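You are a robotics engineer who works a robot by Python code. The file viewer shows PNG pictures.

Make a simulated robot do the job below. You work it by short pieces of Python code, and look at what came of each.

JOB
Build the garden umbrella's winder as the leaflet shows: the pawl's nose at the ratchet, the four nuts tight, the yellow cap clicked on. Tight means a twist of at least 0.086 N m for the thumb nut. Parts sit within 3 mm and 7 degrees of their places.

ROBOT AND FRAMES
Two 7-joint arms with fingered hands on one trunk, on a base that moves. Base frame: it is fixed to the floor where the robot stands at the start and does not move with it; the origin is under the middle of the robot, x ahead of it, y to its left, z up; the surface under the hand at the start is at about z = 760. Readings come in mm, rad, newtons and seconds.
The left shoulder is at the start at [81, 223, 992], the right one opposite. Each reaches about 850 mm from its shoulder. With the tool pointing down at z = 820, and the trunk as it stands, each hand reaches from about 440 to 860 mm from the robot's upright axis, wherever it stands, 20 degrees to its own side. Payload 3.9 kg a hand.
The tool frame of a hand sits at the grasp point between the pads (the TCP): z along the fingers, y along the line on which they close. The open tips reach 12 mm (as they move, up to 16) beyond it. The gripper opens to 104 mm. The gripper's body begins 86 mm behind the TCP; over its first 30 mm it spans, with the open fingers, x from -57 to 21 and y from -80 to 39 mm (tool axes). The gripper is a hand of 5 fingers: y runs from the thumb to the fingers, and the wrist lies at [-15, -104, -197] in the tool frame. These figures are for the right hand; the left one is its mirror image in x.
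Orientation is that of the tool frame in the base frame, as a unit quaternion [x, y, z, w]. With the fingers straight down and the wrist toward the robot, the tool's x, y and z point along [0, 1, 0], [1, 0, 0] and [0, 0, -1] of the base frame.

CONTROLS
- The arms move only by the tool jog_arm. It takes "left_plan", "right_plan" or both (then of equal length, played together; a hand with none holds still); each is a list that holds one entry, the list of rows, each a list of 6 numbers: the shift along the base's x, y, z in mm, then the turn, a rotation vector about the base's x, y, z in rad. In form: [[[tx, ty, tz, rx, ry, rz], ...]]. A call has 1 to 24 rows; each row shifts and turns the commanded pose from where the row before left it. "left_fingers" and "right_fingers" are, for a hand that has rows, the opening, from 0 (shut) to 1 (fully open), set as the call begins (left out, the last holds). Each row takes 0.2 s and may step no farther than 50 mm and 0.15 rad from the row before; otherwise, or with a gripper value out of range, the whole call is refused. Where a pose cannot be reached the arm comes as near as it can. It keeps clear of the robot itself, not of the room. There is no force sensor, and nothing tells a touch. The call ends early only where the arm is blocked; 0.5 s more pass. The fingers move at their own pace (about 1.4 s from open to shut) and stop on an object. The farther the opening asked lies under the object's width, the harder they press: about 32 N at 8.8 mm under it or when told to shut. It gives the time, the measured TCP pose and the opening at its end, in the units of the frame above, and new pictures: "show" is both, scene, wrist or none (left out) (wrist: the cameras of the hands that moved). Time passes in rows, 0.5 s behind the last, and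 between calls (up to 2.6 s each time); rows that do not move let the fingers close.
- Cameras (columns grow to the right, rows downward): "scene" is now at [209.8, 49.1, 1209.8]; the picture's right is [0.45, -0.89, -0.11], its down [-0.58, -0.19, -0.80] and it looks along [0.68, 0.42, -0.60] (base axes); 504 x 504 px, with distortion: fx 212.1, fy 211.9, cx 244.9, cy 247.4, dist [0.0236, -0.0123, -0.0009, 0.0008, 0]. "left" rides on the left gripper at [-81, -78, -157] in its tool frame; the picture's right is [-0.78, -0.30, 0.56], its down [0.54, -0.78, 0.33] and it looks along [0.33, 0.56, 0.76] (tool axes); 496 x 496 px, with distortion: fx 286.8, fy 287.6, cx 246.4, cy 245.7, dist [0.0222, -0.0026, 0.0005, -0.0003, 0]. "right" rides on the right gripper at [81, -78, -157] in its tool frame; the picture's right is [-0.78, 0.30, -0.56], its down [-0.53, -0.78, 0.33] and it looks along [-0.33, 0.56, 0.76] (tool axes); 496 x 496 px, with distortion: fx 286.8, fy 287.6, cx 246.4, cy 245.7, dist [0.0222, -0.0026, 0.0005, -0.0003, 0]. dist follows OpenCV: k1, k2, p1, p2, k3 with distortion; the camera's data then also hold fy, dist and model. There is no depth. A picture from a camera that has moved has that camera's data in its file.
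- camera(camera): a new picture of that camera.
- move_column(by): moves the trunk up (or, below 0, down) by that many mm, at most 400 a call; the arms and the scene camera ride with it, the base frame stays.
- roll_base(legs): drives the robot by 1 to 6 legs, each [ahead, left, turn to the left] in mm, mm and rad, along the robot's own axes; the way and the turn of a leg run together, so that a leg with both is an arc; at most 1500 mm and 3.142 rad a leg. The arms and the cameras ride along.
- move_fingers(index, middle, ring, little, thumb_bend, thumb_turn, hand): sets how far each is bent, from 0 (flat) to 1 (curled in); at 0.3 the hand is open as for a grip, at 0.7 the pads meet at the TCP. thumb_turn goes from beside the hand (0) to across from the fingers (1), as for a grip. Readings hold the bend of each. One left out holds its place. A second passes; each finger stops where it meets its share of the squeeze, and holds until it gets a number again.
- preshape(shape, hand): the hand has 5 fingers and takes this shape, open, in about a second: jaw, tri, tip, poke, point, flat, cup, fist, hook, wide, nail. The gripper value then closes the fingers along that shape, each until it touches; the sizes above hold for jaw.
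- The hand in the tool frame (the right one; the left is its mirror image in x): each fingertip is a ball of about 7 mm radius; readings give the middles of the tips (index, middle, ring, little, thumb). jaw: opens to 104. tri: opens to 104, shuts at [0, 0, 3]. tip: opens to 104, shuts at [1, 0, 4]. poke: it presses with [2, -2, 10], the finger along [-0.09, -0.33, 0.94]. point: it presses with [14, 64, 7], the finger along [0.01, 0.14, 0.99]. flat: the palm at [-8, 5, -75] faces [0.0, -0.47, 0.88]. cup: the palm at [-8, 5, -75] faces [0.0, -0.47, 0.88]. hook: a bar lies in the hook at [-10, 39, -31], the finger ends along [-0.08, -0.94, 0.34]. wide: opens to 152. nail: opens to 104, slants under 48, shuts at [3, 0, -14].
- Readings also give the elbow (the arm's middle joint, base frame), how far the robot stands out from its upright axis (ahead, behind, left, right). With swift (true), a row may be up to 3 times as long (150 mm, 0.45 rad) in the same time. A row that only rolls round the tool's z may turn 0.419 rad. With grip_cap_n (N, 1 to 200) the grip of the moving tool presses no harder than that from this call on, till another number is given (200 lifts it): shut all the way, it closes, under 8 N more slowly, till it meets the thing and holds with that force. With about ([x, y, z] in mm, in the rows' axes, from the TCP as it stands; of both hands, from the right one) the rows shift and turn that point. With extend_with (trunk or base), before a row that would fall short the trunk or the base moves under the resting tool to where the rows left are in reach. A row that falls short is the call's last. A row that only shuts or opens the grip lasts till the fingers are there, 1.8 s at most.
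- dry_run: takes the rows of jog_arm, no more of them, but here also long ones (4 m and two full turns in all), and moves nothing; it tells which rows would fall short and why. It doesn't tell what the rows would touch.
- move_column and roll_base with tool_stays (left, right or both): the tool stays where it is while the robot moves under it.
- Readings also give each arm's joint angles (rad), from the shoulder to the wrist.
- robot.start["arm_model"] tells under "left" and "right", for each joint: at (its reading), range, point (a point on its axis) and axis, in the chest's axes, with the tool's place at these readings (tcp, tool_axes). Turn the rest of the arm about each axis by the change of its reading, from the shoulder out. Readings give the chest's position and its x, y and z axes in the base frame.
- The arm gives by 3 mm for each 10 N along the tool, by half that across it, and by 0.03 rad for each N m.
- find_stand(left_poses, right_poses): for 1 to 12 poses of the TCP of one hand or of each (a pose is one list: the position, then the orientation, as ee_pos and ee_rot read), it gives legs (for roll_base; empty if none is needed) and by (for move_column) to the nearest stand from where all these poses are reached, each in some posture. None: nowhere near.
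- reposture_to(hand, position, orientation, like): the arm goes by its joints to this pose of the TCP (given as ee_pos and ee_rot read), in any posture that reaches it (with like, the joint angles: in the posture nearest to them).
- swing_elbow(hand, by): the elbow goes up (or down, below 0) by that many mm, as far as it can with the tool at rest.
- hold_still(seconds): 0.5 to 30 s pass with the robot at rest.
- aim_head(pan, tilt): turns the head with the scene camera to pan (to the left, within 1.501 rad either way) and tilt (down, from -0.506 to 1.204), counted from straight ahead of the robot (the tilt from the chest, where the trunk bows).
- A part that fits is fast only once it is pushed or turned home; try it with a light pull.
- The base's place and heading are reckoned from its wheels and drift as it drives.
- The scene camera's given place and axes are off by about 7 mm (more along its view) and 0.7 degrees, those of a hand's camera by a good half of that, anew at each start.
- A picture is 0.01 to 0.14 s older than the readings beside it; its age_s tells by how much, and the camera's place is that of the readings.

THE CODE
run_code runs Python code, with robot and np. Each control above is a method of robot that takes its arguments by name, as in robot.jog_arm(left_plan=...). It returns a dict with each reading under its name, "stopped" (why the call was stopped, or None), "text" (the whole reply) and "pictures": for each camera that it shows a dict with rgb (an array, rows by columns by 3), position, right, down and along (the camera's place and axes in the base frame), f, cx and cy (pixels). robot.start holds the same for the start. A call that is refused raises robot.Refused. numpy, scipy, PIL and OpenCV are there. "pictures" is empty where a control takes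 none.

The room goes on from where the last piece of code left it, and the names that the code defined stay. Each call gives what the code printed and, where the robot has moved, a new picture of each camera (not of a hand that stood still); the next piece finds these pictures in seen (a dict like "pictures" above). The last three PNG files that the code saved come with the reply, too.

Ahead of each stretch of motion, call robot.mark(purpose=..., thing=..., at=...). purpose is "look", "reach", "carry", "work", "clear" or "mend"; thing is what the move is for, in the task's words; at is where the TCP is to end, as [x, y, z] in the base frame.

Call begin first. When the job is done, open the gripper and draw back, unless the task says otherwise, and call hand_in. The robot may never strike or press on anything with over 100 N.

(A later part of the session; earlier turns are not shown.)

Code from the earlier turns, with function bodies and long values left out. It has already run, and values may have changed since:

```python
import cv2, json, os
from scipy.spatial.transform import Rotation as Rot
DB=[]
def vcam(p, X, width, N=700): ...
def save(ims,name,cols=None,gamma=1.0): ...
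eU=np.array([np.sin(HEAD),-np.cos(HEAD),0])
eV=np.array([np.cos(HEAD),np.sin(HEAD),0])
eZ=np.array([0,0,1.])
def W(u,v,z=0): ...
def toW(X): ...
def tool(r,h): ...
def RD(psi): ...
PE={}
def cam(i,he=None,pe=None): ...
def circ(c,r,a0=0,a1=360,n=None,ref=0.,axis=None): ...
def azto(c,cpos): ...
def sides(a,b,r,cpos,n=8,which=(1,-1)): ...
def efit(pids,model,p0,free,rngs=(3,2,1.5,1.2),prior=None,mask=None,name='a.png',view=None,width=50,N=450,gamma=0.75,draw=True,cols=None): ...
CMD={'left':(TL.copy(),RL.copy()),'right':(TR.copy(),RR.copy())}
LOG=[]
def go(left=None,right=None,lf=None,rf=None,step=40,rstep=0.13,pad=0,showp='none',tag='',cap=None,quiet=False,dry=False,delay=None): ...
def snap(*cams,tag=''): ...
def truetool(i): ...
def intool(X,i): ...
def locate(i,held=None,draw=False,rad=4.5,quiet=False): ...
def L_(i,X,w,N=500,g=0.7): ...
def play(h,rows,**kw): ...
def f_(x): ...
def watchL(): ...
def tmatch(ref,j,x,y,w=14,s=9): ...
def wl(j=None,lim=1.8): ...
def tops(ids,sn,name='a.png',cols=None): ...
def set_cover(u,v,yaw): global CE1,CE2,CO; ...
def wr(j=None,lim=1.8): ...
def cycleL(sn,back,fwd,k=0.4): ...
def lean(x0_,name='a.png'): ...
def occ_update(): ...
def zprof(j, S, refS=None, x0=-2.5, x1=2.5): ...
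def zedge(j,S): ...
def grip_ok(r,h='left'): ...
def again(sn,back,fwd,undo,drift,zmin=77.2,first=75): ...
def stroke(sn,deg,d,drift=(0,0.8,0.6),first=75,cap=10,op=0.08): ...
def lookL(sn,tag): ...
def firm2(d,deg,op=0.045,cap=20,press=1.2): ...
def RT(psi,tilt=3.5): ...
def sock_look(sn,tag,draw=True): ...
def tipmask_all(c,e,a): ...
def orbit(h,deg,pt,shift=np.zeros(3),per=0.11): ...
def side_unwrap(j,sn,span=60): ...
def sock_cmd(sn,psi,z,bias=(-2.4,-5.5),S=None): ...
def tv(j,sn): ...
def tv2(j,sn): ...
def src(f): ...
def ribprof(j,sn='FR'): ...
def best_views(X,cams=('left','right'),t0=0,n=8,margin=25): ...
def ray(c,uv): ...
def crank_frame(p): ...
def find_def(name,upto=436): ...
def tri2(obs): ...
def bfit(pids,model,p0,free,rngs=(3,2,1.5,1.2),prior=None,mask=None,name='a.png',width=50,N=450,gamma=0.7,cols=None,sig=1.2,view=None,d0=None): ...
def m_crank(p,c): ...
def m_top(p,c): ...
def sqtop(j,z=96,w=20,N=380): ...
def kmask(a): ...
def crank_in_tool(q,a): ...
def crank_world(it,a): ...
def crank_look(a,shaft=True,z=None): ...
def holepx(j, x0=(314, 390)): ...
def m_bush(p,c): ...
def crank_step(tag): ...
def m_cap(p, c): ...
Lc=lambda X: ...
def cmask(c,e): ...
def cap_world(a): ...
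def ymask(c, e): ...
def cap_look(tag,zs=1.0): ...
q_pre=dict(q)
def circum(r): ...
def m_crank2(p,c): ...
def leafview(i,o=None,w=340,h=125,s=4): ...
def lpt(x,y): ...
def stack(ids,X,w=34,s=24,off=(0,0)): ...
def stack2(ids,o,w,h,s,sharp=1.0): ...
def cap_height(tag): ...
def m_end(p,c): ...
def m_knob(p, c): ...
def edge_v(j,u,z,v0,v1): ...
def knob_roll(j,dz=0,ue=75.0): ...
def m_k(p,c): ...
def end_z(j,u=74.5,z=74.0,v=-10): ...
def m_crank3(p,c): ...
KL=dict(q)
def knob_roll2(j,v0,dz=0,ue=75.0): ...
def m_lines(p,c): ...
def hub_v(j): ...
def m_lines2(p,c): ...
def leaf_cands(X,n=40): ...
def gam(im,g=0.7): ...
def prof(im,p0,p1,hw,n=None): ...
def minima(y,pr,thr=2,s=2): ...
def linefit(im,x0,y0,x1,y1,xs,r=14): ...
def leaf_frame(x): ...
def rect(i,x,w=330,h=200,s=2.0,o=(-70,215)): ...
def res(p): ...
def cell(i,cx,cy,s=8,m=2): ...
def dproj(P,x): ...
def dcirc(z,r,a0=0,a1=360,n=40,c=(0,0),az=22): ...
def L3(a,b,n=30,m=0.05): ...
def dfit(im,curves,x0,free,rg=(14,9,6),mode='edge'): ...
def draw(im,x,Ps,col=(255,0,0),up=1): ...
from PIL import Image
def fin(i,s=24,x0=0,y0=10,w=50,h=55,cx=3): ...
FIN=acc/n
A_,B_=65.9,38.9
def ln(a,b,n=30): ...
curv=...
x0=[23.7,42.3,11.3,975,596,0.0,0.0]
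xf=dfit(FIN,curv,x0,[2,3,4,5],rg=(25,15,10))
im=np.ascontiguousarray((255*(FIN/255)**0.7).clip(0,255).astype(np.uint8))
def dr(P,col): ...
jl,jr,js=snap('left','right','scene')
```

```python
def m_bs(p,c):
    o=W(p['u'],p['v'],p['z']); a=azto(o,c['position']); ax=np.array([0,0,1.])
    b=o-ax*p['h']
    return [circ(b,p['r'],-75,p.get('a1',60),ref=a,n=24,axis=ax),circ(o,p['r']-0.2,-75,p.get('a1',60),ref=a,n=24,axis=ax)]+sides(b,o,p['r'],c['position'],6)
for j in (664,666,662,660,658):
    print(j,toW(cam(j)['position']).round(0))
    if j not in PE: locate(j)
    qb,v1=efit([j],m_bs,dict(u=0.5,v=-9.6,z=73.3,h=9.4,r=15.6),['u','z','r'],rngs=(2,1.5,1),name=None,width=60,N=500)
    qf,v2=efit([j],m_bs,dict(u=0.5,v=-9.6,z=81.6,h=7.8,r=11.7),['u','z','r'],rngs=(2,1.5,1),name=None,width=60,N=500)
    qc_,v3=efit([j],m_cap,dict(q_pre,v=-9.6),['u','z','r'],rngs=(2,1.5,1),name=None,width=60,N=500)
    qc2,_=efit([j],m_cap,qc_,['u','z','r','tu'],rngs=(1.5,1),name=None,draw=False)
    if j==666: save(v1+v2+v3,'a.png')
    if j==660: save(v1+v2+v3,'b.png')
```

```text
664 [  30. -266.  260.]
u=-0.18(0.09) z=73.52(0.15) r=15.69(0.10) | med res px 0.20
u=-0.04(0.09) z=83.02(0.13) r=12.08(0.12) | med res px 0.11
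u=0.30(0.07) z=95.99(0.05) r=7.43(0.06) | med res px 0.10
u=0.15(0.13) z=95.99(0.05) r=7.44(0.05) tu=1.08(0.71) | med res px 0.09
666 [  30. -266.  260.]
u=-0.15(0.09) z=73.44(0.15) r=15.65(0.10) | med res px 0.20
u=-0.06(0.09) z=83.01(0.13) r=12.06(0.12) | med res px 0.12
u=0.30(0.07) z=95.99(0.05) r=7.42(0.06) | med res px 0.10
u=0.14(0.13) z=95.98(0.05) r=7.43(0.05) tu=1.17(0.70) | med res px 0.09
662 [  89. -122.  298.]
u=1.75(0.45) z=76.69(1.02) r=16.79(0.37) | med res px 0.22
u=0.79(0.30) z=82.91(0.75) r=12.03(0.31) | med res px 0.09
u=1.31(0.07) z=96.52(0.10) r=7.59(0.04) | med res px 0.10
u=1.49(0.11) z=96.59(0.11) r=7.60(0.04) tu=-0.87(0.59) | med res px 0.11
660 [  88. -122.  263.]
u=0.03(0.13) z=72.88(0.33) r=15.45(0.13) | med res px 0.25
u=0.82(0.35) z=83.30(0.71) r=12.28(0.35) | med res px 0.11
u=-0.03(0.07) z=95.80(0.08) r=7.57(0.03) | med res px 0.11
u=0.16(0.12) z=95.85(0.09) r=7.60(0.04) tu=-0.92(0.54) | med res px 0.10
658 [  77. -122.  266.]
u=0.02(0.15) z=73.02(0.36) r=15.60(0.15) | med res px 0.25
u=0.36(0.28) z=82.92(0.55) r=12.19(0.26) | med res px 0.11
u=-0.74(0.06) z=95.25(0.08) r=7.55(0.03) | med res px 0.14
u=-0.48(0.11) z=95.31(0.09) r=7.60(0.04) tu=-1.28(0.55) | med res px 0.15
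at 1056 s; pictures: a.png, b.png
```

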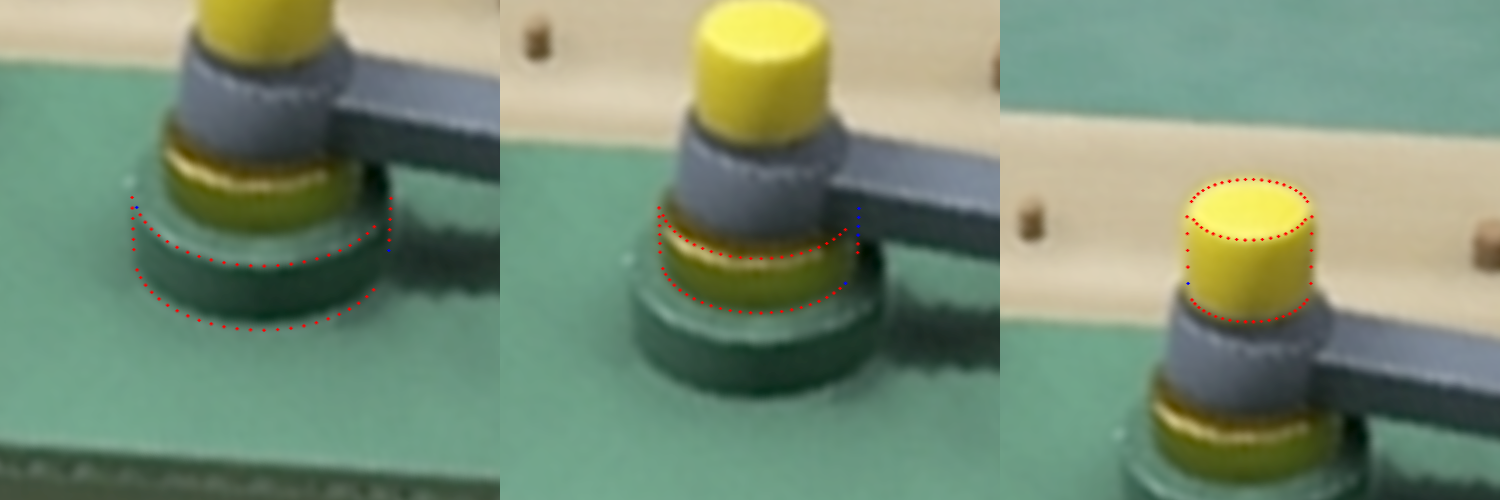

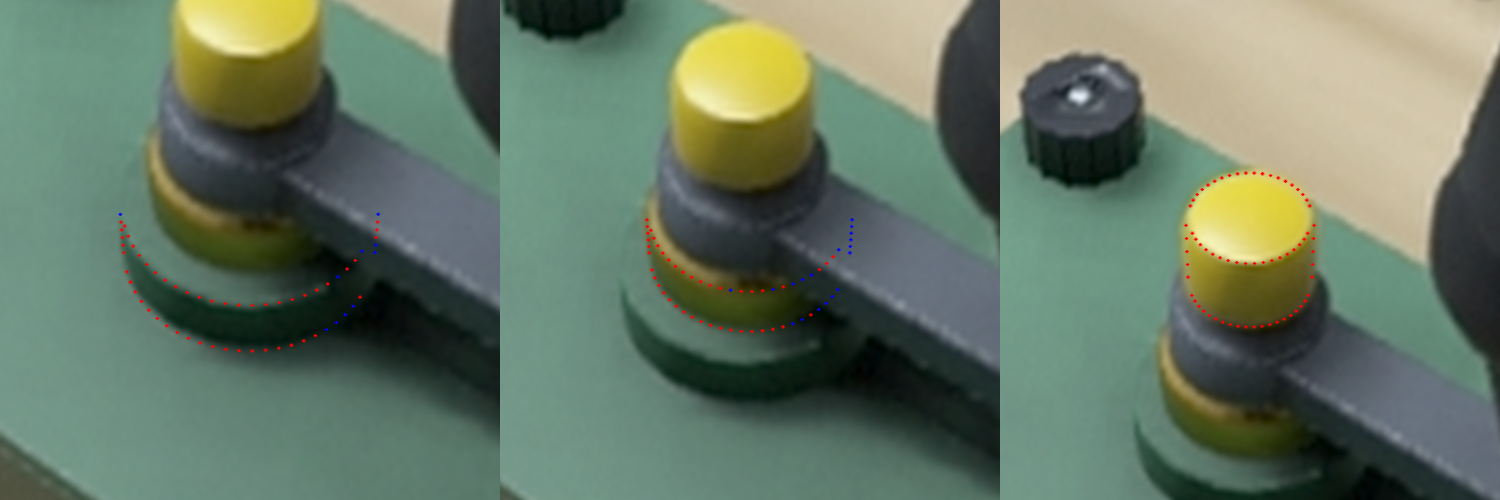

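```python
print(DB[600].keys())
for j in range(556,666):
    d=DB[j]
    if d['cam']=='scene': continue
    r=d['read']
    try:
        T,R=tool(r,'left'); T2,R2=tool(r,'right')
        print(j,d['cam'][0],r['t'],d.get('tag',''),'L',toW(T).round(0),'R',toW(T2).round(0))
    except Exception as e: print(j,e)
```

```text
dict_keys(['position', 'right', 'down', 'along', 'f', 'cx', 'cy', 'fy', 'dist', 'model', 'age_s', 'rgb', 'cam', 'tag', 'id', 'read'])
556 l 921.7 FR twist 5 L [ 54. -37.  77.] R [269.  51.  73.]
557 r 925.2 watch L [ 55. -38.  78.] R [269.  50.  73.]
558 l 925.2 FR open jaw L [ 55. -38.  78.] R [269.  50.  73.]
559 l 926.1 FR set L [ 52. -39.  76.] R [269.  51.  73.]
560 r 927.8 watch L [ 50. -37.  83.] R [268.  50.  74.]
561 l 927.8 FR pinched L [ 50. -37.  83.] R [268.  50.  74.]
562 r 930.6 watch L [ 51. -39.  89.] R [269.  51.  73.]
563 l 930.6 FR from above L [ 51. -39.  89.] R [269.  51.  73.]
564 r 932.7 watch L [ 58. -35.  87.] R [269.  51.  73.]
565 l 932.7 FR socket L [ 58. -35.  87.] R [269.  51.  73.]
566 r 934.4 watch L [ 59. -33.  86.] R [267.  49.  71.]
567 l 934.4 FR pressed L [ 59. -33.  86.] R [267.  49.  71.]
568 r 936.2 watch L [ 59. -37.  86.] R [269.  48.  72.]
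569 l 936.2 FR socket twist 1 L [ 59. -37.  86.] R [269.  48.  72.]
570 r 938.0 watch L [ 57. -41.  86.] R [269.  48.  72.]
571 l 938.0 FR socket twist 2 L [ 57. -41.  86.] R [269.  48.  72.]
572 r 938.9 watch L [ 56. -40.  86.] R [269.  47.  72.]
573 l 938.9 FR socket twist 3 L [ 56. -40.  86.] R [269.  47.  72.]
574 r 939.7 watch L [ 55. -41.  87.] R [269.  48.  72.]
575 l 939.7 FR socket twist 4 L [ 55. -41.  87.] R [269.  48.  72.]
576 r 943.6 watch L [56. 18. 87.] R [270.  48.  71.]
577 l 943.6 BR socket L [56. 18. 87.] R [270.  48.  71.]
578 r 946.7 watch L [57. 12. 84.] R [269.  49.  72.]
579 l 946.7 BR socket twist 1 L [57. 12. 84.] R [269.  49.  72.]
580 r 947.9 watch L [57. 14. 84.] R [268.  50.  72.]
581 l 947.9 BR socket twist 2 L [57. 14. 84.] R [268.  50.  72.]
582 r 948.6 watch L [56. 11. 85.] R [268.  50.  73.]
583 l 948.6 BR socket twist 3 L [56. 11. 85.] R [268.  50.  73.]
584 r 952.9 watch L [-51.  14.  86.] R [269.  50.  72.]
585 l 952.9 BL socket L [-51.  14.  86.] R [269.  50.  72.]
586 r 955.9 watch L [-50.  13.  83.] R [268.  47.  72.]
587 l 955.9 BL socket twist 1 L [-50.  13.  83.] R [268.  47.  72.]
588 r 960.3 watch L [ 58. -38.  88.] R [268.  50.  72.]
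589 l 960.3 FR socket again L [ 58. -38.  88.] R [268.  50.  72.]
590 r 961.5 watch L [ 59. -36.  87.] R [268.  50.  71.]
591 l 961.5 FR socket reset L [ 59. -36.  87.] R [268.  50.  71.]
592 r 964.9 watch L [ 56. -36.  85.] R [269.  49.  72.]
593 l 964.9 FR socket twist 5 L [ 56. -36.  85.] R [269.  49.  72.]
594 r 965.8 watch L [ 54. -38.  86.] R [268.  49.  74.]
595 l 965.8 FR socket twist 6 L [ 54. -38.  86.] R [268.  49.  74.]
596 r 970.0 watch L [ 56. -38.  75.] R [268.  49.  74.]
597 l 970.0 FR open last L [ 56. -38.  75.] R [268.  49.  74.]
598 r 973.0 watch L [ 44. -34.  79.] R [266.  49.  73.]
599 l 973.0 FR last 1 L [ 44. -34.  79.] R [266.  49.  73.]
601 l 973.0 lean L [ 44. -34.  79.] R [266.  49.  73.]
602 r 973.0 lean L [ 44. -34.  79.] R [266.  49.  73.]
603 l 976.9 lean L [ 37. -32.  78.] R [267.  50.  72.]
604 r 976.9 lean L [ 37. -32.  78.] R [267.  50.  72.]
605 l 980.0 lean L [ 33. -34.  78.] R [269.  49.  72.]
606 r 980.0 lean L [ 33. -34.  78.] R [269.  49.  72.]
607 r 984.5 watch L [ 57. -38.  88.] R [268.  50.  71.]
608 l 984.5 FR socket 2 L [ 57. -38.  88.] R [268.  50.  71.]
609 r 987.9 watch L [ 60. -37.  86.] R [269.  48.  72.]
610 r 989.1 watch L [ 60. -38.  86.] R [269.  48.  73.]
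611 r 990.4 watch L [ 58. -39.  84.] R [269.  49.  72.]
612 l 990.4 FR done L [ 58. -39.  84.] R [269.  49.  72.]
613 r 992.3 watch L [ 59. -42.  93.] R [268.  49.  73.]
614 l 996.5 knob between L [-96. -75.  32.] R [267.  50.  72.]
615 l 999.7 knob gripped L [-91. -76.  32.] R [267.  50.  72.]
616 l 1000.8 crank lifted L [-91. -78.  62.] R [267.  50.  72.]
617 l 1005.9 crank over shaft L [ 69. -14. 137.] R [267.  50.  72.]
618 r 1005.9 crank over shaft L [ 69. -14. 137.] R [267.  50.  72.]
619 l 1006.8 crank at tip L [ 72. -15. 131.] R [267.  50.  72.]
620 l 1007.7 crank on stub L [ 70. -14. 124.] R [267.  50.  72.]
621 l 1008.8 crank on square L [ 71. -15. 118.] R [267.  50.  72.]
622 l 1010.0 crank down L [ 71. -15. 110.] R [267.  50.  72.]
623 r 1010.0 watch L [ 71. -15. 110.] R [267.  50.  72.]
624 l 1010.5 crank seated L [ 71. -15. 110.] R [267.  50.  72.]
625 l 1013.4 crank released L [ 70. -14. 142.] R [267.  50.  72.]
626 r 1013.4 watch L [ 70. -14. 142.] R [267.  50.  72.]
627 l 1018.0 cap between L [-208.  -11.   19.] R [268.  50.  73.]
628 l 1021.0 cap gripped L [-209.  -10.   16.] R [268.  50.  73.]
629 l 1025.0 cap over shaft L [  1.  -9. 118.] R [269.  50.  72.]
630 r 1025.0 cap over shaft L [  1.  -9. 118.] R [269.  50.  72.]
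631 l 1025.7 cap at tip L [  4. -12. 116.] R [269.  50.  72.]
632 r 1025.7 cap at tip L [  4. -12. 116.] R [269.  50.  72.]
633 l 1026.6 cap on tip L [  4. -11. 110.] R [268.  50.  72.]
634 r 1026.6 cap on tip L [  4. -11. 110.] R [268.  50.  72.]
635 l 1027.5 cap pushed L [  4. -12. 108.] R [269.  50.  72.]
636 r 1027.5 cap pushed L [  4. -12. 108.] R [269.  50.  72.]
637 l 1030.9 over cap L [  5. -13. 120.] R [268.  50.  72.]
638 r 1030.9 over cap L [  5. -13. 120.] R [268.  50.  72.]
639 l 1030.9 over cap 2 L [  5. -13. 120.] R [268.  50.  72.]
640 l 1031.9 over cap 3 L [  5. -13. 120.] R [269.  50.  72.]
641 r 1031.9 over cap 3 L [  5. -13. 120.] R [269.  50.  72.]
642 l 1033.8 cap pressed L [  6. -12. 116.] R [269.  49.  72.]
643 r 1033.8 cap pressed L [  6. -12. 116.] R [269.  49.  72.]
644 l 1034.9 cap pressed 2 L [  6. -12. 116.] R [268.  48.  73.]
645 r 1034.9 cap pressed 2 L [  6. -12. 116.] R [268.  48.  73.]
646 l 1038.0 cap between 2 L [  5. -11. 109.] R [268.  49.  73.]
647 r 1038.0 cap between 2 L [  5. -11. 109.] R [268.  49.  73.]
648 l 1040.4 cap pinched L [  2. -11. 107.] R [268.  50.  73.]
649 r 1040.4 cap pinched L [  2. -11. 107.] R [268.  50.  73.]
650 l 1041.3 cap pulled L [  3. -12. 112.] R [268.  50.  73.]
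651 r 1041.3 cap pulled L [  3. -12. 112.] R [268.  50.  73.]
652 l 1042.2 cap set down L [  4. -11. 107.] R [268.  50.  73.]
653 r 1042.2 cap set down L [  4. -11. 107.] R [268.  50.  73.]
654 l 1046.5 knob between 2 L [ 74.  -8. 102.] R [268.  50.  72.]
655 r 1046.5 knob between 2 L [ 74.  -8. 102.] R [268.  50.  72.]
656 l 1048.5 knob gripped 2 L [ 74.  -8. 102.] R [268.  50.  73.]
657 r 1048.5 knob gripped 2 L [ 74.  -8. 102.] R [268.  50.  73.]
658 l 1049.9 crank levelled L [ 68.  -9. 110.] R [268.  50.  73.]
659 r 1049.9 crank levelled L [ 68.  -9. 110.] R [268.  50.  73.]
660 l 1051.0 crank let down L [ 69.  -8. 107.] R [268.  50.  73.]
661 r 1051.0 crank let down L [ 69.  -8. 107.] R [268.  50.  73.]
662 l 1053.8 crank released 2 L [ 71.  -9. 141.] R [268.  50.  73.]
663 r 1053.8 crank released 2 L [ 71.  -9. 141.] R [268.  50.  73.]
664 l 1056.0 drawn back L [ -51. -186.  104.] R [268.  50.  72.]
665 r 1056.0 drawn back L [ -51. -186.  104.] R [268.  50.  72.]
at 1056 s; pictures: none, as the robot has not moved
```

```python
vs=[]
for j in (621,622,624,625,642,652,656,658,660,662,666,629):
    if j not in PE: locate(j,quiet=True)
    v=vcam(cam(j),W(8,-9.6,88),60,480); v['rgb']=np.ascontiguousarray((255*(v['rgb']/255.)**0.7).astype(np.uint8)); cv2.putText(v['rgb'],str(j),(5,25),0,0.8,(255,0,0),2); vs.append(v)
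save(vs,'a.png',4)
vs=[]
for j in (618,623,626,636,645,651,657,659,661,663):
    v=vcam(cam(j),W(35,-9.6,92),70,380); v['rgb']=np.ascontiguousarray((255*(v['rgb']/255.)**0.7).astype(np.uint8)); cv2.putText(v['rgb'],str(j),(5,25),0,0.8,(255,0,0),2); vs.append(v)
save(vs,'b.png',5)
```

```text
at 1056 s; pictures: a.png, b.png
```

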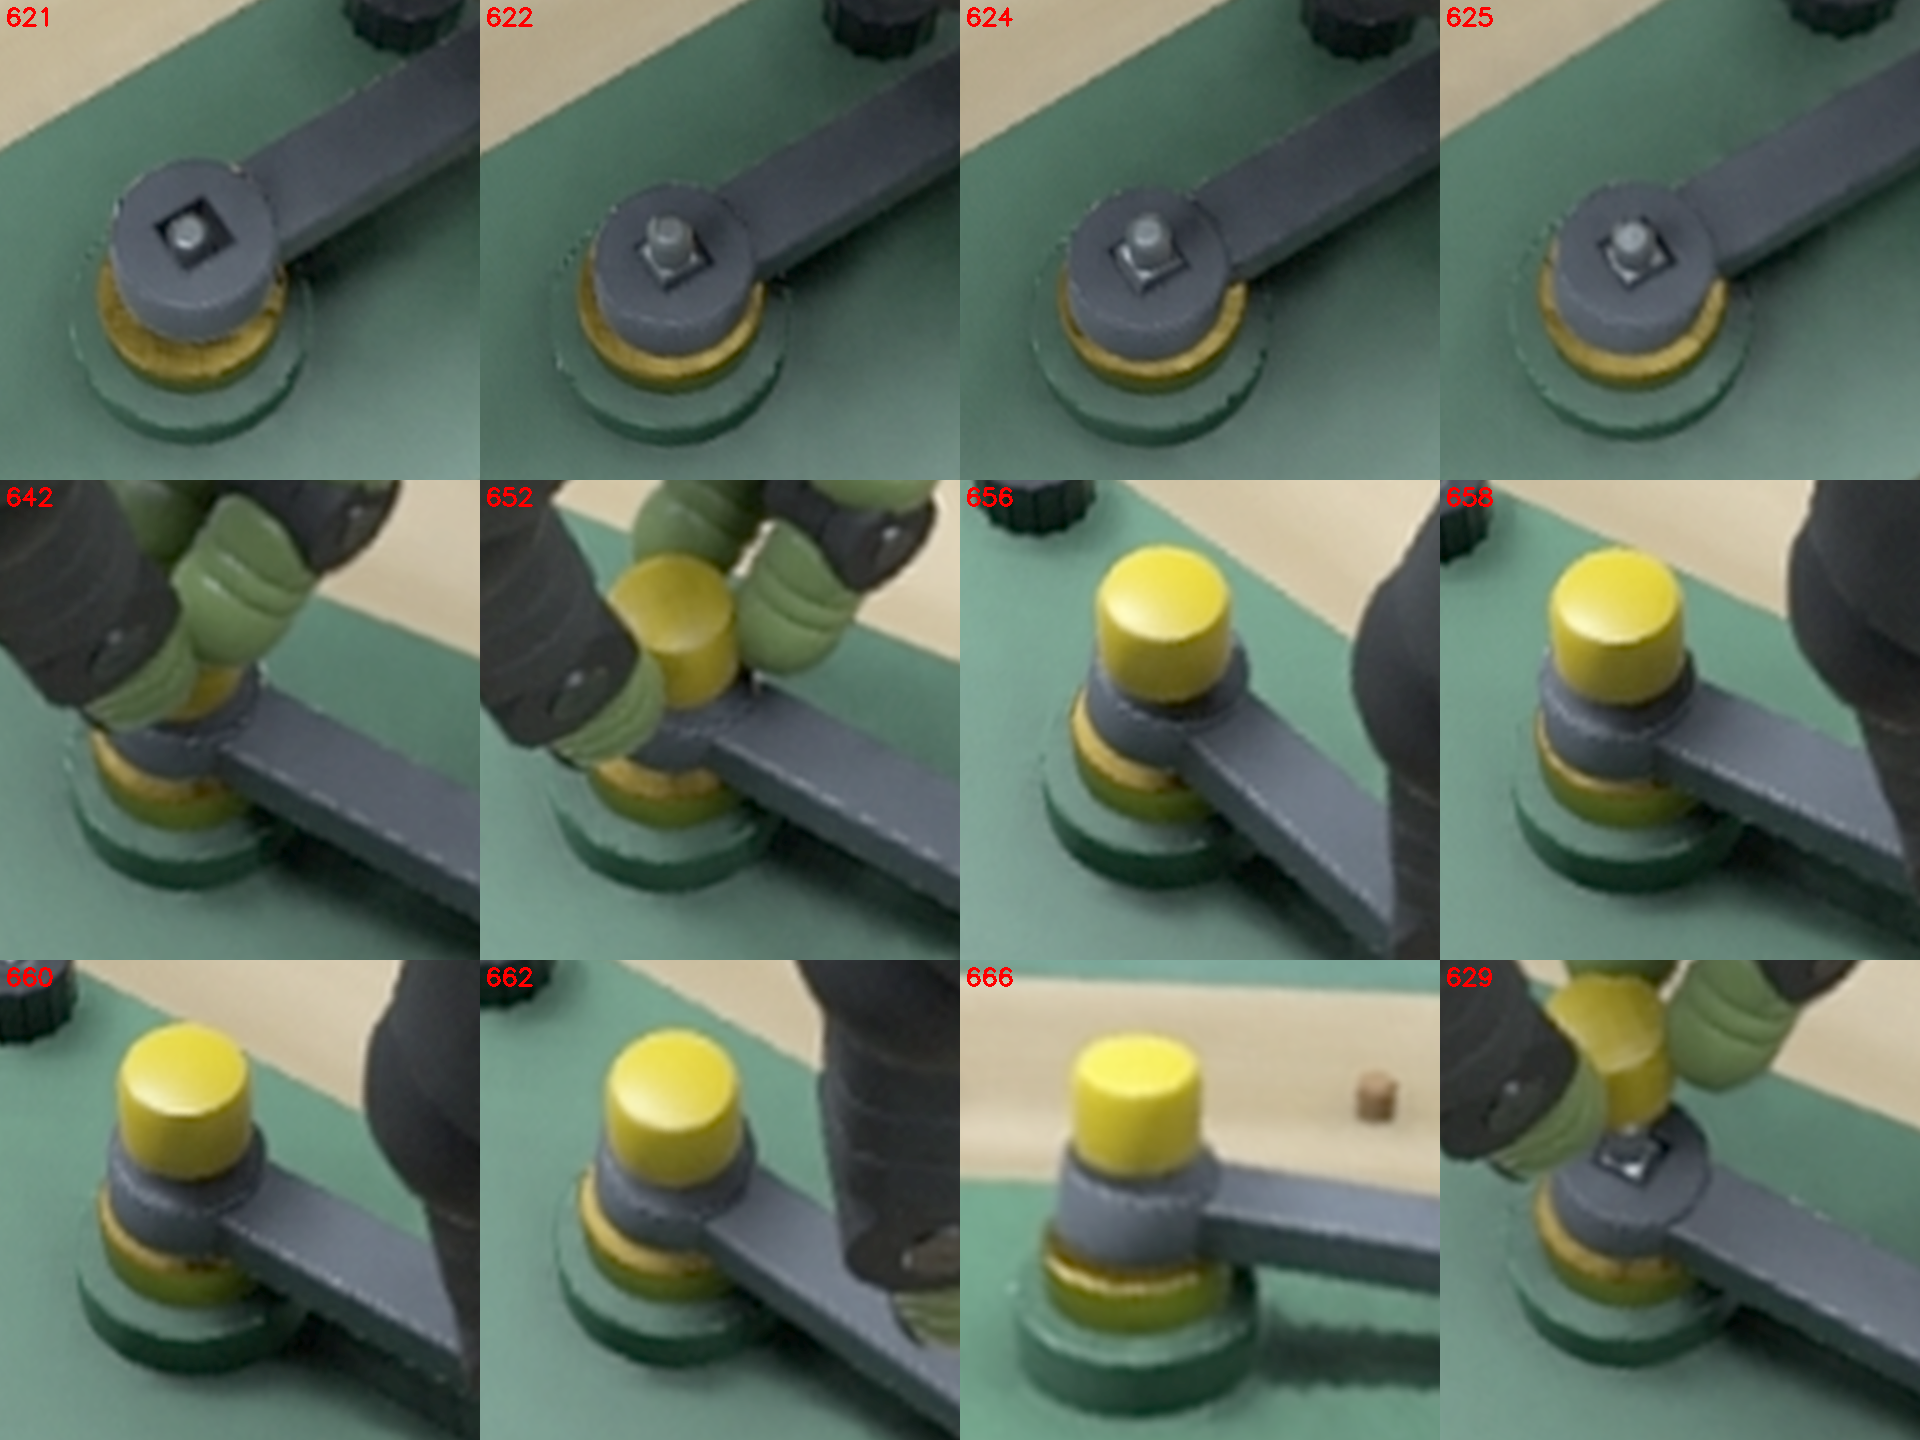

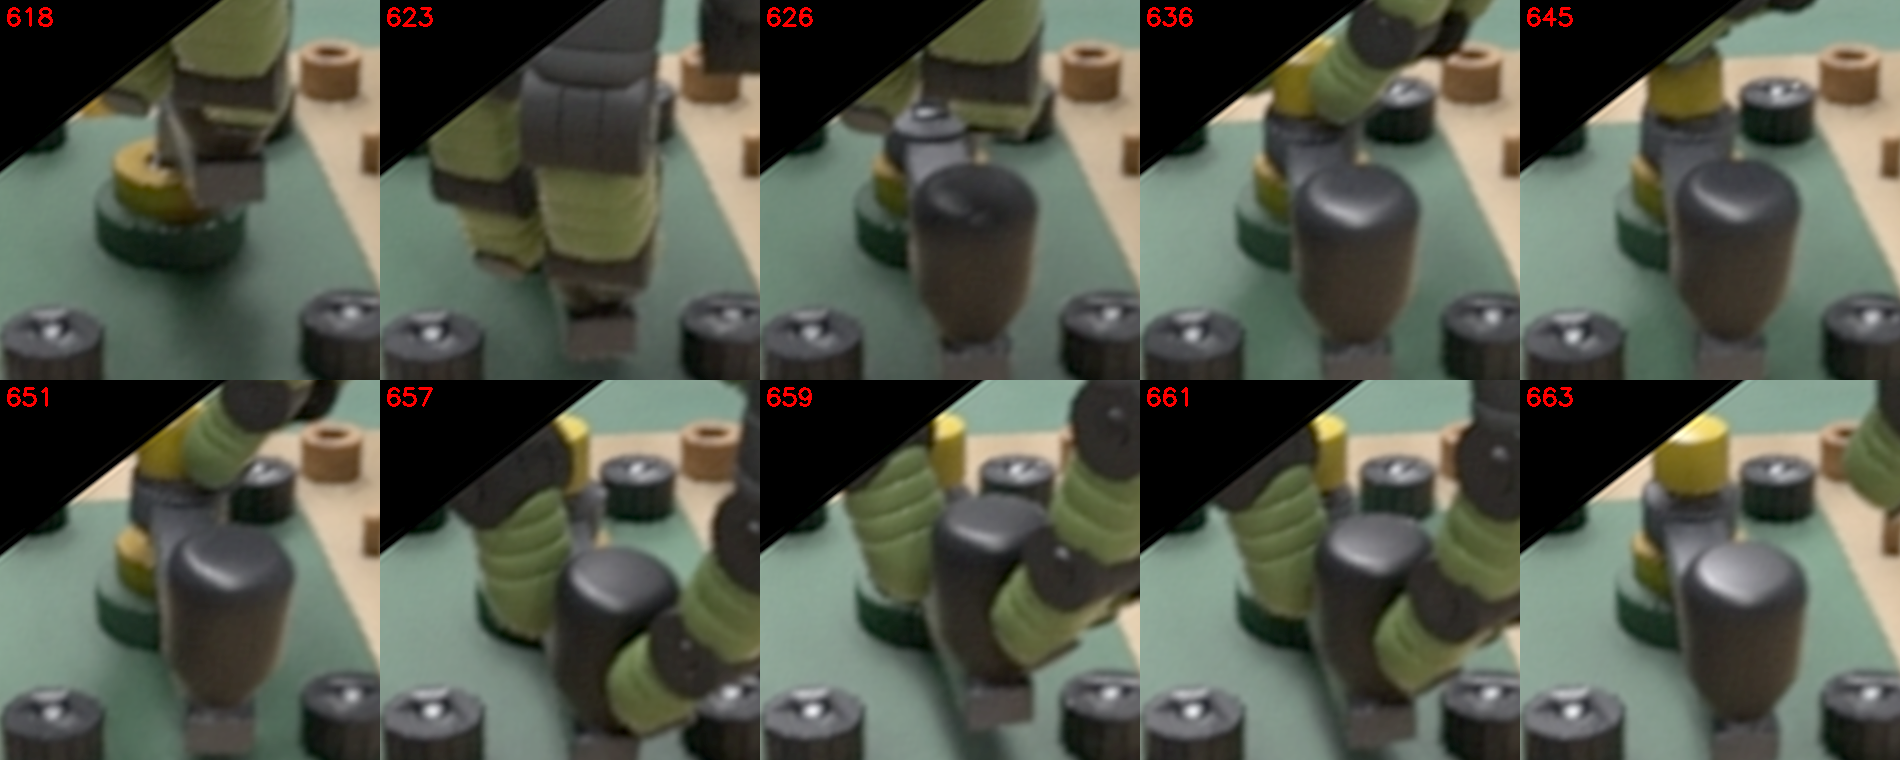

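```python
src(m_crank); src(crank_frame); src(m_crank2)
for j in (622,624,625): print(j,toW(cam(j)['position']).round(0),PE[j].round(1))
vs=[]
for j in (622,624,625):
    v=vcam(cam(j),W(0.5,-9.6,88),32,640); v['rgb']=np.ascontiguousarray((255*(v['rgb']/255.)**0.7).astype(np.uint8)); vs.append(v)
save(vs,'a.png')
```

```text
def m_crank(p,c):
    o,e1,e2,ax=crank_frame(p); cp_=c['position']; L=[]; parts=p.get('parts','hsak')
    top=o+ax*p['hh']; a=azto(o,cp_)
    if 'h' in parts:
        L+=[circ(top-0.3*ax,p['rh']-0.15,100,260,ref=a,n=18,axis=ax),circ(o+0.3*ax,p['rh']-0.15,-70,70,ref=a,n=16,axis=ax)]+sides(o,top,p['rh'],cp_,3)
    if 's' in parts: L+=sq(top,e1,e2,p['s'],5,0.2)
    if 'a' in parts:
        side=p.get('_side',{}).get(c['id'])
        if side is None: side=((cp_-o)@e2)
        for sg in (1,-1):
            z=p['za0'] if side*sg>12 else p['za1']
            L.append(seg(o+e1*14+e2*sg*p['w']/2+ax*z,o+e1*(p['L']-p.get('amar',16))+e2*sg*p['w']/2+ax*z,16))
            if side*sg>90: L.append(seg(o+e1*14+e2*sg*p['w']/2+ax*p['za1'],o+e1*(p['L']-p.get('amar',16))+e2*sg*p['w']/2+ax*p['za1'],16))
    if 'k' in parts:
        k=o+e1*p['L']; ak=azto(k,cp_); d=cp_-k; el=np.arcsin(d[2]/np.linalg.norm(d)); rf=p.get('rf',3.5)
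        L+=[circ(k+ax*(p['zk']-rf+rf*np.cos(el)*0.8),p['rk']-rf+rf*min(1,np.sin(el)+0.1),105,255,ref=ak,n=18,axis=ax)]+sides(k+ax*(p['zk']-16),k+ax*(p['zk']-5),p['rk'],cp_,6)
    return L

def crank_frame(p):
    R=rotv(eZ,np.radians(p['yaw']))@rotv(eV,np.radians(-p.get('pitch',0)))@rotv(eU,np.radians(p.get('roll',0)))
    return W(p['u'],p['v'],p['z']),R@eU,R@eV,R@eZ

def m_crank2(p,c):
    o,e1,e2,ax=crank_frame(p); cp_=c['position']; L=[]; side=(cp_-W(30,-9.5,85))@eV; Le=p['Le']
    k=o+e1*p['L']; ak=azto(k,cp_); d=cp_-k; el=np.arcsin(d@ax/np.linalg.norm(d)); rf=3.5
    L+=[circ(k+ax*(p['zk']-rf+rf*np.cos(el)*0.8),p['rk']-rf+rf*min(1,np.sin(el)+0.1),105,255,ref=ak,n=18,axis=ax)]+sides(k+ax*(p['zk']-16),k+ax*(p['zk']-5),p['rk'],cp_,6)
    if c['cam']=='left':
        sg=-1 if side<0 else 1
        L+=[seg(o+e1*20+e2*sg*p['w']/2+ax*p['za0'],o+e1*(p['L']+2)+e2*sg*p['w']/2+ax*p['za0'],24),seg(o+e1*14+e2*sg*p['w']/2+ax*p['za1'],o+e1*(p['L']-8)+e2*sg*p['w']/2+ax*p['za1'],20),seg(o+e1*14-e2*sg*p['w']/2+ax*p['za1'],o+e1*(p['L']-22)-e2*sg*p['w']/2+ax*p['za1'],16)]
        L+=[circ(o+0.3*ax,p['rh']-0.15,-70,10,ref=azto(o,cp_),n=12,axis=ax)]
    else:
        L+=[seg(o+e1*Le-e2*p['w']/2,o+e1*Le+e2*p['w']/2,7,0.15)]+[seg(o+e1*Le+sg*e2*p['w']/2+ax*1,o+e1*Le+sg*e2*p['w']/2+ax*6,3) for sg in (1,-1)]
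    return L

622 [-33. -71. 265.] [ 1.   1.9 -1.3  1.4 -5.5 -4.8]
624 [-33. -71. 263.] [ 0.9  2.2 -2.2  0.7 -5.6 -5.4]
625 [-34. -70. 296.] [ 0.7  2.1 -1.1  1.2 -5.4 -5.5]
at 1056 s; pictures: a.png
```

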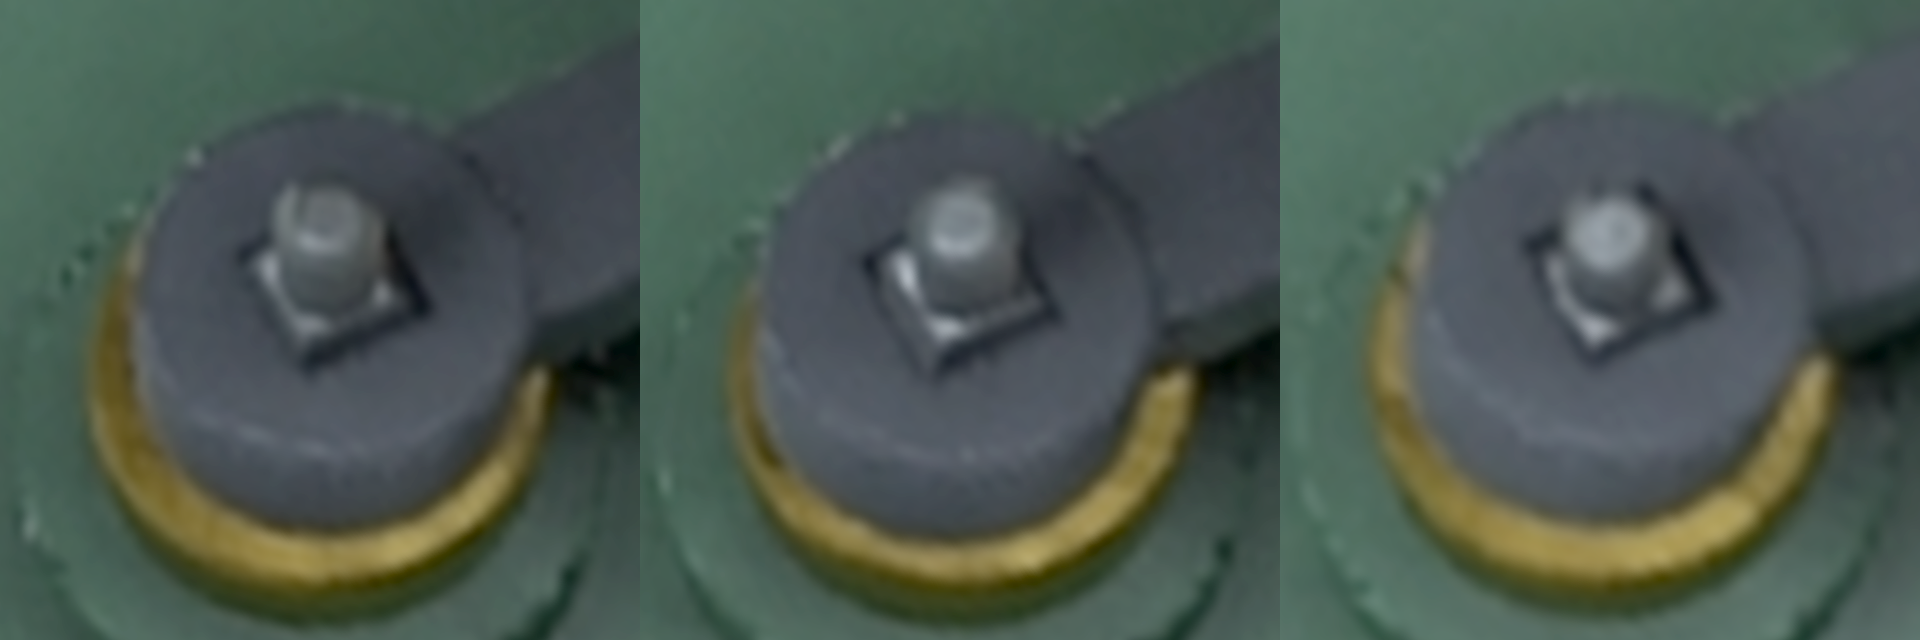

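```python
for f in (go,play,truetool,intool,L_,wr,RD,tool):
    try: src(f)
    except Exception as e: print(f,e)
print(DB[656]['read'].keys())
from scipy.spatial.transform import Rotation as Rot_
for j in (654,656,658,660,662,664,666):
    r=DB[j]['read']; T,R=tool(r,'left'); 
    rv=Rot_.from_matrix(R@RD(0).T).as_rotvec()
    print(j,r['t'],toW(T).round(1),np.degrees([rv@eU,rv@eV,rv@eZ]).round(1),{k:(np.round(v,2) if not isinstance(v,(str,dict)) else v) for k,v in r.items() if 'left' in k and ('open' in k or 'grip' in k or 'finger' in k or 'tip' in k)})
    if j not in PE: locate(j,quiet=True)
    try: print('   true',toW(truetool(j)[0]).round(1))
    except Exception as e: print(e)
```

```text
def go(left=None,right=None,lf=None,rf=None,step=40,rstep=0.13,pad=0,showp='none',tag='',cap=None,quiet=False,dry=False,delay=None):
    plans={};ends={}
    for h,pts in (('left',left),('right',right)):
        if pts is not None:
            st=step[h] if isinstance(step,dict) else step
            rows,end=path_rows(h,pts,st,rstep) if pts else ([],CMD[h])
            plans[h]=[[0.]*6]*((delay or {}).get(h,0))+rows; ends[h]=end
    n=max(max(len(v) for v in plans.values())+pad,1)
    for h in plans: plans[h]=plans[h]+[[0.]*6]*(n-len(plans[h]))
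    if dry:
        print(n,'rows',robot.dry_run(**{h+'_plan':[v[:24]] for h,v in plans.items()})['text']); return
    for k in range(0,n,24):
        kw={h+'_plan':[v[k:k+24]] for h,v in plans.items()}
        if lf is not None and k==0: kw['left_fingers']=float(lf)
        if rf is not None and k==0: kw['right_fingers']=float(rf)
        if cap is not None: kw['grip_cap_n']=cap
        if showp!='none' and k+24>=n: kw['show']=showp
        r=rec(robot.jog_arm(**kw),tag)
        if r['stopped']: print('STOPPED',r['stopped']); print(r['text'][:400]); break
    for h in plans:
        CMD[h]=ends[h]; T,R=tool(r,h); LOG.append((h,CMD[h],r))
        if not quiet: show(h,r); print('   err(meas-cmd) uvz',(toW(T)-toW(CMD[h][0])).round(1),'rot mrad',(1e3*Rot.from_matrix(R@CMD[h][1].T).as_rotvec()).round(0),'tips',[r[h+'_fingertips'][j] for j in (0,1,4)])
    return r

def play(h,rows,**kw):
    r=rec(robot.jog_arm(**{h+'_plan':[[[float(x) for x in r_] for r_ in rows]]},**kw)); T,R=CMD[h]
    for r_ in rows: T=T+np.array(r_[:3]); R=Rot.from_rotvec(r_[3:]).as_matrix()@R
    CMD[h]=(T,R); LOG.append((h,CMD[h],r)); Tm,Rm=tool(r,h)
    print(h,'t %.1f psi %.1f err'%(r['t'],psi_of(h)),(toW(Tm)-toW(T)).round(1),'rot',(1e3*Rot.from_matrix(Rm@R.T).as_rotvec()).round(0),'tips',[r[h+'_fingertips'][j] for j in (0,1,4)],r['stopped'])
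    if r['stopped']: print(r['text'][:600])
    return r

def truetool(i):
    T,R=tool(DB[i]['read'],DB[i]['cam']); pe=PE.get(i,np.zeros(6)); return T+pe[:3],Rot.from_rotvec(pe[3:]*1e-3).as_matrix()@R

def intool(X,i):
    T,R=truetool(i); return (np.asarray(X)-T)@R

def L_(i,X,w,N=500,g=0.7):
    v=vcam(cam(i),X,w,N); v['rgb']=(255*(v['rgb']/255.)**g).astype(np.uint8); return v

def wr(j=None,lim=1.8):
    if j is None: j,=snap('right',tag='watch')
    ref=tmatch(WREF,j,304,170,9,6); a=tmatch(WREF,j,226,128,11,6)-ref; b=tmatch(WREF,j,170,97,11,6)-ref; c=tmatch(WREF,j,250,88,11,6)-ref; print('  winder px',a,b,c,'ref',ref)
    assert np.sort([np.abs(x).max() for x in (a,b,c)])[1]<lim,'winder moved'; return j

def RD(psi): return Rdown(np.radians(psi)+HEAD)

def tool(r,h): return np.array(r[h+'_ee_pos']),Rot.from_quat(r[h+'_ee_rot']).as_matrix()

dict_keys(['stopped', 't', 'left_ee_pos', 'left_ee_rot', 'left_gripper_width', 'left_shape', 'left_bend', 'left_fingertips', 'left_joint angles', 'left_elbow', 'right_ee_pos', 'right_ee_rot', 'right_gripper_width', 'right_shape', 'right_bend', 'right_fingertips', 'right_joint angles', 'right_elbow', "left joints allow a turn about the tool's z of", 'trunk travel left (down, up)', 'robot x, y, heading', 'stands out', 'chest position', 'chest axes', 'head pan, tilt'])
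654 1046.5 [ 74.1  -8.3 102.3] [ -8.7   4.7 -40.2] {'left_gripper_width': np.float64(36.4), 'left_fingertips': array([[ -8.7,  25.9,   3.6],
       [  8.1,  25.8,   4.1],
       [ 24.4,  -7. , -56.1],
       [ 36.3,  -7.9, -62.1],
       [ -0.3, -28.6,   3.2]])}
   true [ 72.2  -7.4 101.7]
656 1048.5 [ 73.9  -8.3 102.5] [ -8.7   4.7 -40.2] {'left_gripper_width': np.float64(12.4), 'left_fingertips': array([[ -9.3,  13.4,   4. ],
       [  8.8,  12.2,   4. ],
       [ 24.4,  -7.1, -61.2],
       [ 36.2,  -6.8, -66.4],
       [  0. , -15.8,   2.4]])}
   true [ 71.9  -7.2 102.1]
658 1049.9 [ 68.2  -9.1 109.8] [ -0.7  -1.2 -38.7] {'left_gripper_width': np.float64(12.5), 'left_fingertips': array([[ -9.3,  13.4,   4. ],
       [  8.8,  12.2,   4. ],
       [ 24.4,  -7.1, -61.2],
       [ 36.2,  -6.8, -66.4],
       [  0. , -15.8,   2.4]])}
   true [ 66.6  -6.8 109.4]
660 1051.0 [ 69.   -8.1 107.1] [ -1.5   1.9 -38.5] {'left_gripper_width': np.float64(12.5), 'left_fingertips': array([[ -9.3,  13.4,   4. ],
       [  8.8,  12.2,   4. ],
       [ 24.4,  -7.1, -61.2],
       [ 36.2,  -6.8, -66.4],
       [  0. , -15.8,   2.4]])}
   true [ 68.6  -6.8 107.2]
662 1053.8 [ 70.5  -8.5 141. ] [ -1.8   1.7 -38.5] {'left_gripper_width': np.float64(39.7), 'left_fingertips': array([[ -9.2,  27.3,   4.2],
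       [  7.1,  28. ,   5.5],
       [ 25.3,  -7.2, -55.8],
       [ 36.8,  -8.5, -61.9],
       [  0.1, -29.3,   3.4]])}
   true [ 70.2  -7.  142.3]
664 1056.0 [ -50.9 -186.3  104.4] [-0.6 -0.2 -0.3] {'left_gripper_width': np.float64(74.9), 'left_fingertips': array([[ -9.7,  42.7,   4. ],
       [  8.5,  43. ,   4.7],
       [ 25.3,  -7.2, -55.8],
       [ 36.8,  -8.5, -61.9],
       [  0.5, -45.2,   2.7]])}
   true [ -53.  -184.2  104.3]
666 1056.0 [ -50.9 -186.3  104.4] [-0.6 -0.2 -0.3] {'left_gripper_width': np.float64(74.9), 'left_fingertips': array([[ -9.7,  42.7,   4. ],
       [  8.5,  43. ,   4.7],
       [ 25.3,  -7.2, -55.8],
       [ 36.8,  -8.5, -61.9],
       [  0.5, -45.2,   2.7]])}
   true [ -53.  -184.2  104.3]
at 1056 s; pictures: none, as the robot has not moved
```

```python
k0=dict(KL,u=0.0,v=-9.6,z=83.2,yaw=0.5,pitch=-8,roll=1,x1=50)
kq,vs=efit([666,667],m_crank3,k0,['u','v','z','yaw','pitch','roll'],rngs=(2.5,2,1.5,1),width=110,N=900,view=W(40,-9.6,90),name='a.png')
o,e1,e2,ax=crank_frame(kq); print('grip pt',toW(o+e1*66.7+ax*24).round(1))
for j in (626,636,645,663,665,667): 
    if j not in PE: locate(j,quiet=True)
    print(j,end_z(j),end=' | ')
print()
for j in (623,659,661):
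    if j not in PE: locate(j,quiet=True)
    for z in (78,81):
        try: print(j,end_z(j,z=z),end=' | ')
        except Exception as e: pass
print()
T,R=tool(DB[666]['read'],'left'); print('meas-cmd',(toW(T)-toW(CMD['left'][0])).round(1))
for h,c_,r in LOG[-45:]:
    if h=='left':
        T,R=tool(r,h); rv=Rot.from_matrix(c_[1]@RD(0).T).as_rotvec(); print(r['t'],toW(c_[0]).round(1),(toW(T)-toW(c_[0])).round(1),np.degrees([rv@eU,rv@eV,rv@eZ]).round(1),r['left_gripper_width'],r['left_shape'],(1e3*Rot.from_matrix(R@c_[1].T).as_rotvec()).round(0))
```

```text
u=0.33(0.22) v=-7.46(1.35) z=82.36(0.96) yaw=-0.84(1.10) pitch=-6.99(0.81) roll=0.55(0.55) | med res px 0.10
grip pt [69.4 -8.7 98.1]
626 72.97 | 636 72.75 | 645 73.65 | 663 72.9 | 665 73.2 | 667 73.28 | 
623 79.15 | 623 79.3 | 659 80.2 | 659 81.4 | 661 77.5 | 661 77.8 | 
meas-cmd [-4.7 -6.8 -4.4]
960.3 [ 60.1 -30.3  88.8] [-2.4 -7.5 -1.2] [ 3.4  0.8 25. ] 2.1 fingers [-3.  6. -7.]
964.9 [ 56.7 -34.6  71.8] [-1.2 -1.4 13.2] [  3.5  -0.4 -13.6] 6.6 fingers [ -9. -18.  -2.]
965.8 [ 56.3 -35.3  71.8] [-2.3 -2.9 14.4] [  3.4  -0.8 -26.6] 0.7 fingers [-10.  -8.  -0.]
967.6 [ 57.8 -33.3  90.8] [-2.9 -7.4 -3. ] [  3.4  -0.8 -26.6] 20.5 fingers [-0.  7. -3.]
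970.0 [ 56.  -30.8  77.6] [-0.4 -6.9 -2.4] [3.5 0.  0. ] 30.2 tri [-5.  7. -1.]
973.0 [ 55.3 -31.1  75.1] [-11.3  -2.5   3.8] [  3.5  -0.4 -13. ] 0.1 tri [12. -9. 12.]
976.9 [ 45.3 -28.6  78.1] [-8.8 -3.7 -0.2] [  3.5  -0.4 -13. ] 0.1 tri [ 6. -6.  6.]
980.0 [ 36.3 -26.6  80.6] [-3.2 -7.3 -3. ] [  3.5  -0.4 -13. ] 0.1 tri [ 2.  6. -4.]
982.5 [ 59.9 -29.7  92. ] [-3.  -8.1 -4.8] [ 3.4  1.  33. ] 0.1 tri [-3.  3. -4.]
987.9 [ 60.3 -32.8  73. ] [-0.8 -4.6 13.4] [ 3.5 -0.2 -5.6] 0.6 fingers [-11. -14.   1.]
989.1 [ 60.1 -33.5  73. ] [-0.5 -4.2 13.4] [  3.5  -0.6 -18.6] 0.7 fingers [-11. -10.   0.]
990.4 [ 59.4 -34.4  73. ] [-0.9 -5.  11.3] [  3.4  -1.1 -37.6] 2.0 fingers [-9. -7. -0.]
992.3 [ 60.9 -33.1  96. ] [-2.3 -8.7 -3.1] [  3.4  -1.1 -37.6] 0.3 fingers [-2.  9. -5.]
996.5 [-92.1 -67.8  35.5] [-3.6 -7.  -3.5] [ 0.  0. 55.] 39.0 tri [-10.   0.   1.]
997.1 [-89.1 -68.1  35.5] [-2.3 -7.9 -3.5] [ 0.  0. 55.] 39.0 tri [-10.   0.   1.]
999.7 [-89.1 -68.1  35.5] [-2.4 -7.9 -3.6] [ 0.  0. 55.] 12.4 tri [-10.   0.   1.]
1000.8 [-89.1 -71.1  65.5] [-1.7 -6.9 -3.7] [ 0.  0. 55.] 12.8 tri [-10.   0.   1.]
1005.9 [ 70.8  -7.  139.4] [-2.2 -6.8 -2.8] [   0.     0.  -106.1] 11.6 tri [ 6.  2. -3.]
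1006.8 [ 72.7  -7.9 133.9] [-1.1 -7.4 -2.9] [   0.     0.  -106.1] 11.6 tri [8. 5. 1.]
1007.7 [ 72.4  -8.1 127.9] [-2.3 -6.  -4.2] [   0.     0.  -106.1] 11.6 tri [8. 5. 1.]
1008.8 [ 73.2  -8.7 121.6] [-2.5 -6.6 -3.1] [   0.     0.  -106.1] 11.6 tri [8. 5. 1.]
1010.0 [ 72.8  -8.4 112.6] [-1.7 -6.9 -2.3] [   0.     0.  -106.1] 11.6 tri [8. 5. 1.]
1010.5 [ 72.5  -8.2 111.3] [-1.7 -6.9 -1.7] [   0.     0.  -106.1] 11.5 tri [10.  5.  1.]
1013.4 [ 72.5  -8.2 144.3] [-2.  -5.6 -2.8] [   0.     0.  -106.1] 32.2 tri [8. 5. 1.]
1018.0 [-206.1   -3.7   20.8] [-1.5 -7.  -2.1] [  0.   0. -15.] 32.2 tri [-2. 11. -7.]
1019.0 [-207.    -3.6   18.5] [-1.5 -5.9 -2.9] [  0.   0. -15.] 32.9 tri [-4.  7. -7.]
1021.0 [-207.    -3.6   18.5] [-1.9 -5.9 -3. ] [  0.   0. -15.] 6.4 tri [-4.  7. -7.]
1025.0 [  4.1  -3.5 121.3] [-2.8 -5.5 -3.3] [  0.   0. -15.] 7.7 tri [-2.  6. -6.]
1025.7 [  7.1  -5.6 119.8] [-2.8 -5.9 -3.8] [  0.   0. -15.] 7.7 tri [-2.  6. -6.]
1026.6 [  7.2  -5.7 114.3] [-3.2 -5.7 -4.2] [  0.   0. -15.] 7.6 tri [ 0.  6. -7.]
1027.5 [  7.2  -5.6 109.8] [-3.1 -6.2 -1.5] [  0.   0. -15.] 7.7 tri [-1.  4. -7.]
1029.6 [  8.8  -6.  124.8] [-3.5 -6.6 -5.2] [  0.   0. -15.] 22.6 tri [ 0.  6. -7.]
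1033.8 [  7.1  -7.4 109.3] [-0.7 -4.4  6.4] [  0.   0. -15.] 0.0 fingers [-7. -7. -7.]
1034.9 [  7.3  -6.5 103.8] [-1.  -5.2 11.7] [  0.   0. -15.] 0.0 fingers [ -9. -11.  -7.]
1036.0 [  8.3  -6.1 121.8] [-1.3 -7.5 -5.4] [  0.   0. -15.] 0.0 fingers [ 0.  3. -8.]
1038.0 [  7.2  -5.7 112.3] [-2.6 -5.2 -3.3] [  0.   0. -15.] 26.8 tri [-1.  7. -7.]
1040.4 [  7.2  -5.7 111.5] [-5.2 -5.8 -4.2] [  0.   0. -15.] 8.3 tri [-1.  7. -7.]
1041.3 [  7.2  -5.7 115. ] [-4.2 -5.8 -3.1] [  0.   0. -15.] 7.9 tri [  0.   6. -10.]
1042.2 [  6.9  -6.  110.4] [-3.  -4.7 -3. ] [  0.   0. -15.] 7.9 tri [ 0.  6. -4.]
1046.5 [ 76.2  -2.9 105.4] [-2.2 -5.4 -3.1] [ -8.2   4.6 -39.9] 36.4 tri [ 3.  9. -4.]
1048.5 [ 76.2  -2.9 105.4] [-2.4 -5.4 -2.9] [ -8.2   4.6 -39.9] 12.4 tri [ 3.  9. -4.]
1049.9 [ 71.8  -2.8 113.8] [-3.6 -6.3 -4. ] [ -0.1  -1.1 -38.6] 12.5 tri [ 1.  9. -2.]
1051.0 [ 73.5  -2.2 110.2] [-4.4 -5.9 -3.1] [ -1.1   1.8 -38.6] 12.5 tri [4. 6. 1.]
1053.8 [ 74.8  -2.2 145.2] [-4.3 -6.3 -4.2] [ -1.1   1.8 -38.6] 39.7 tri [ 1. 11.  1.]
1056.0 [ -46.2 -179.5  108.8] [-4.7 -6.8 -4.4] [ 0.  0. -0.] 74.9 tri [-5. 10. -6.]
at 1056 s; pictures: a.png
```

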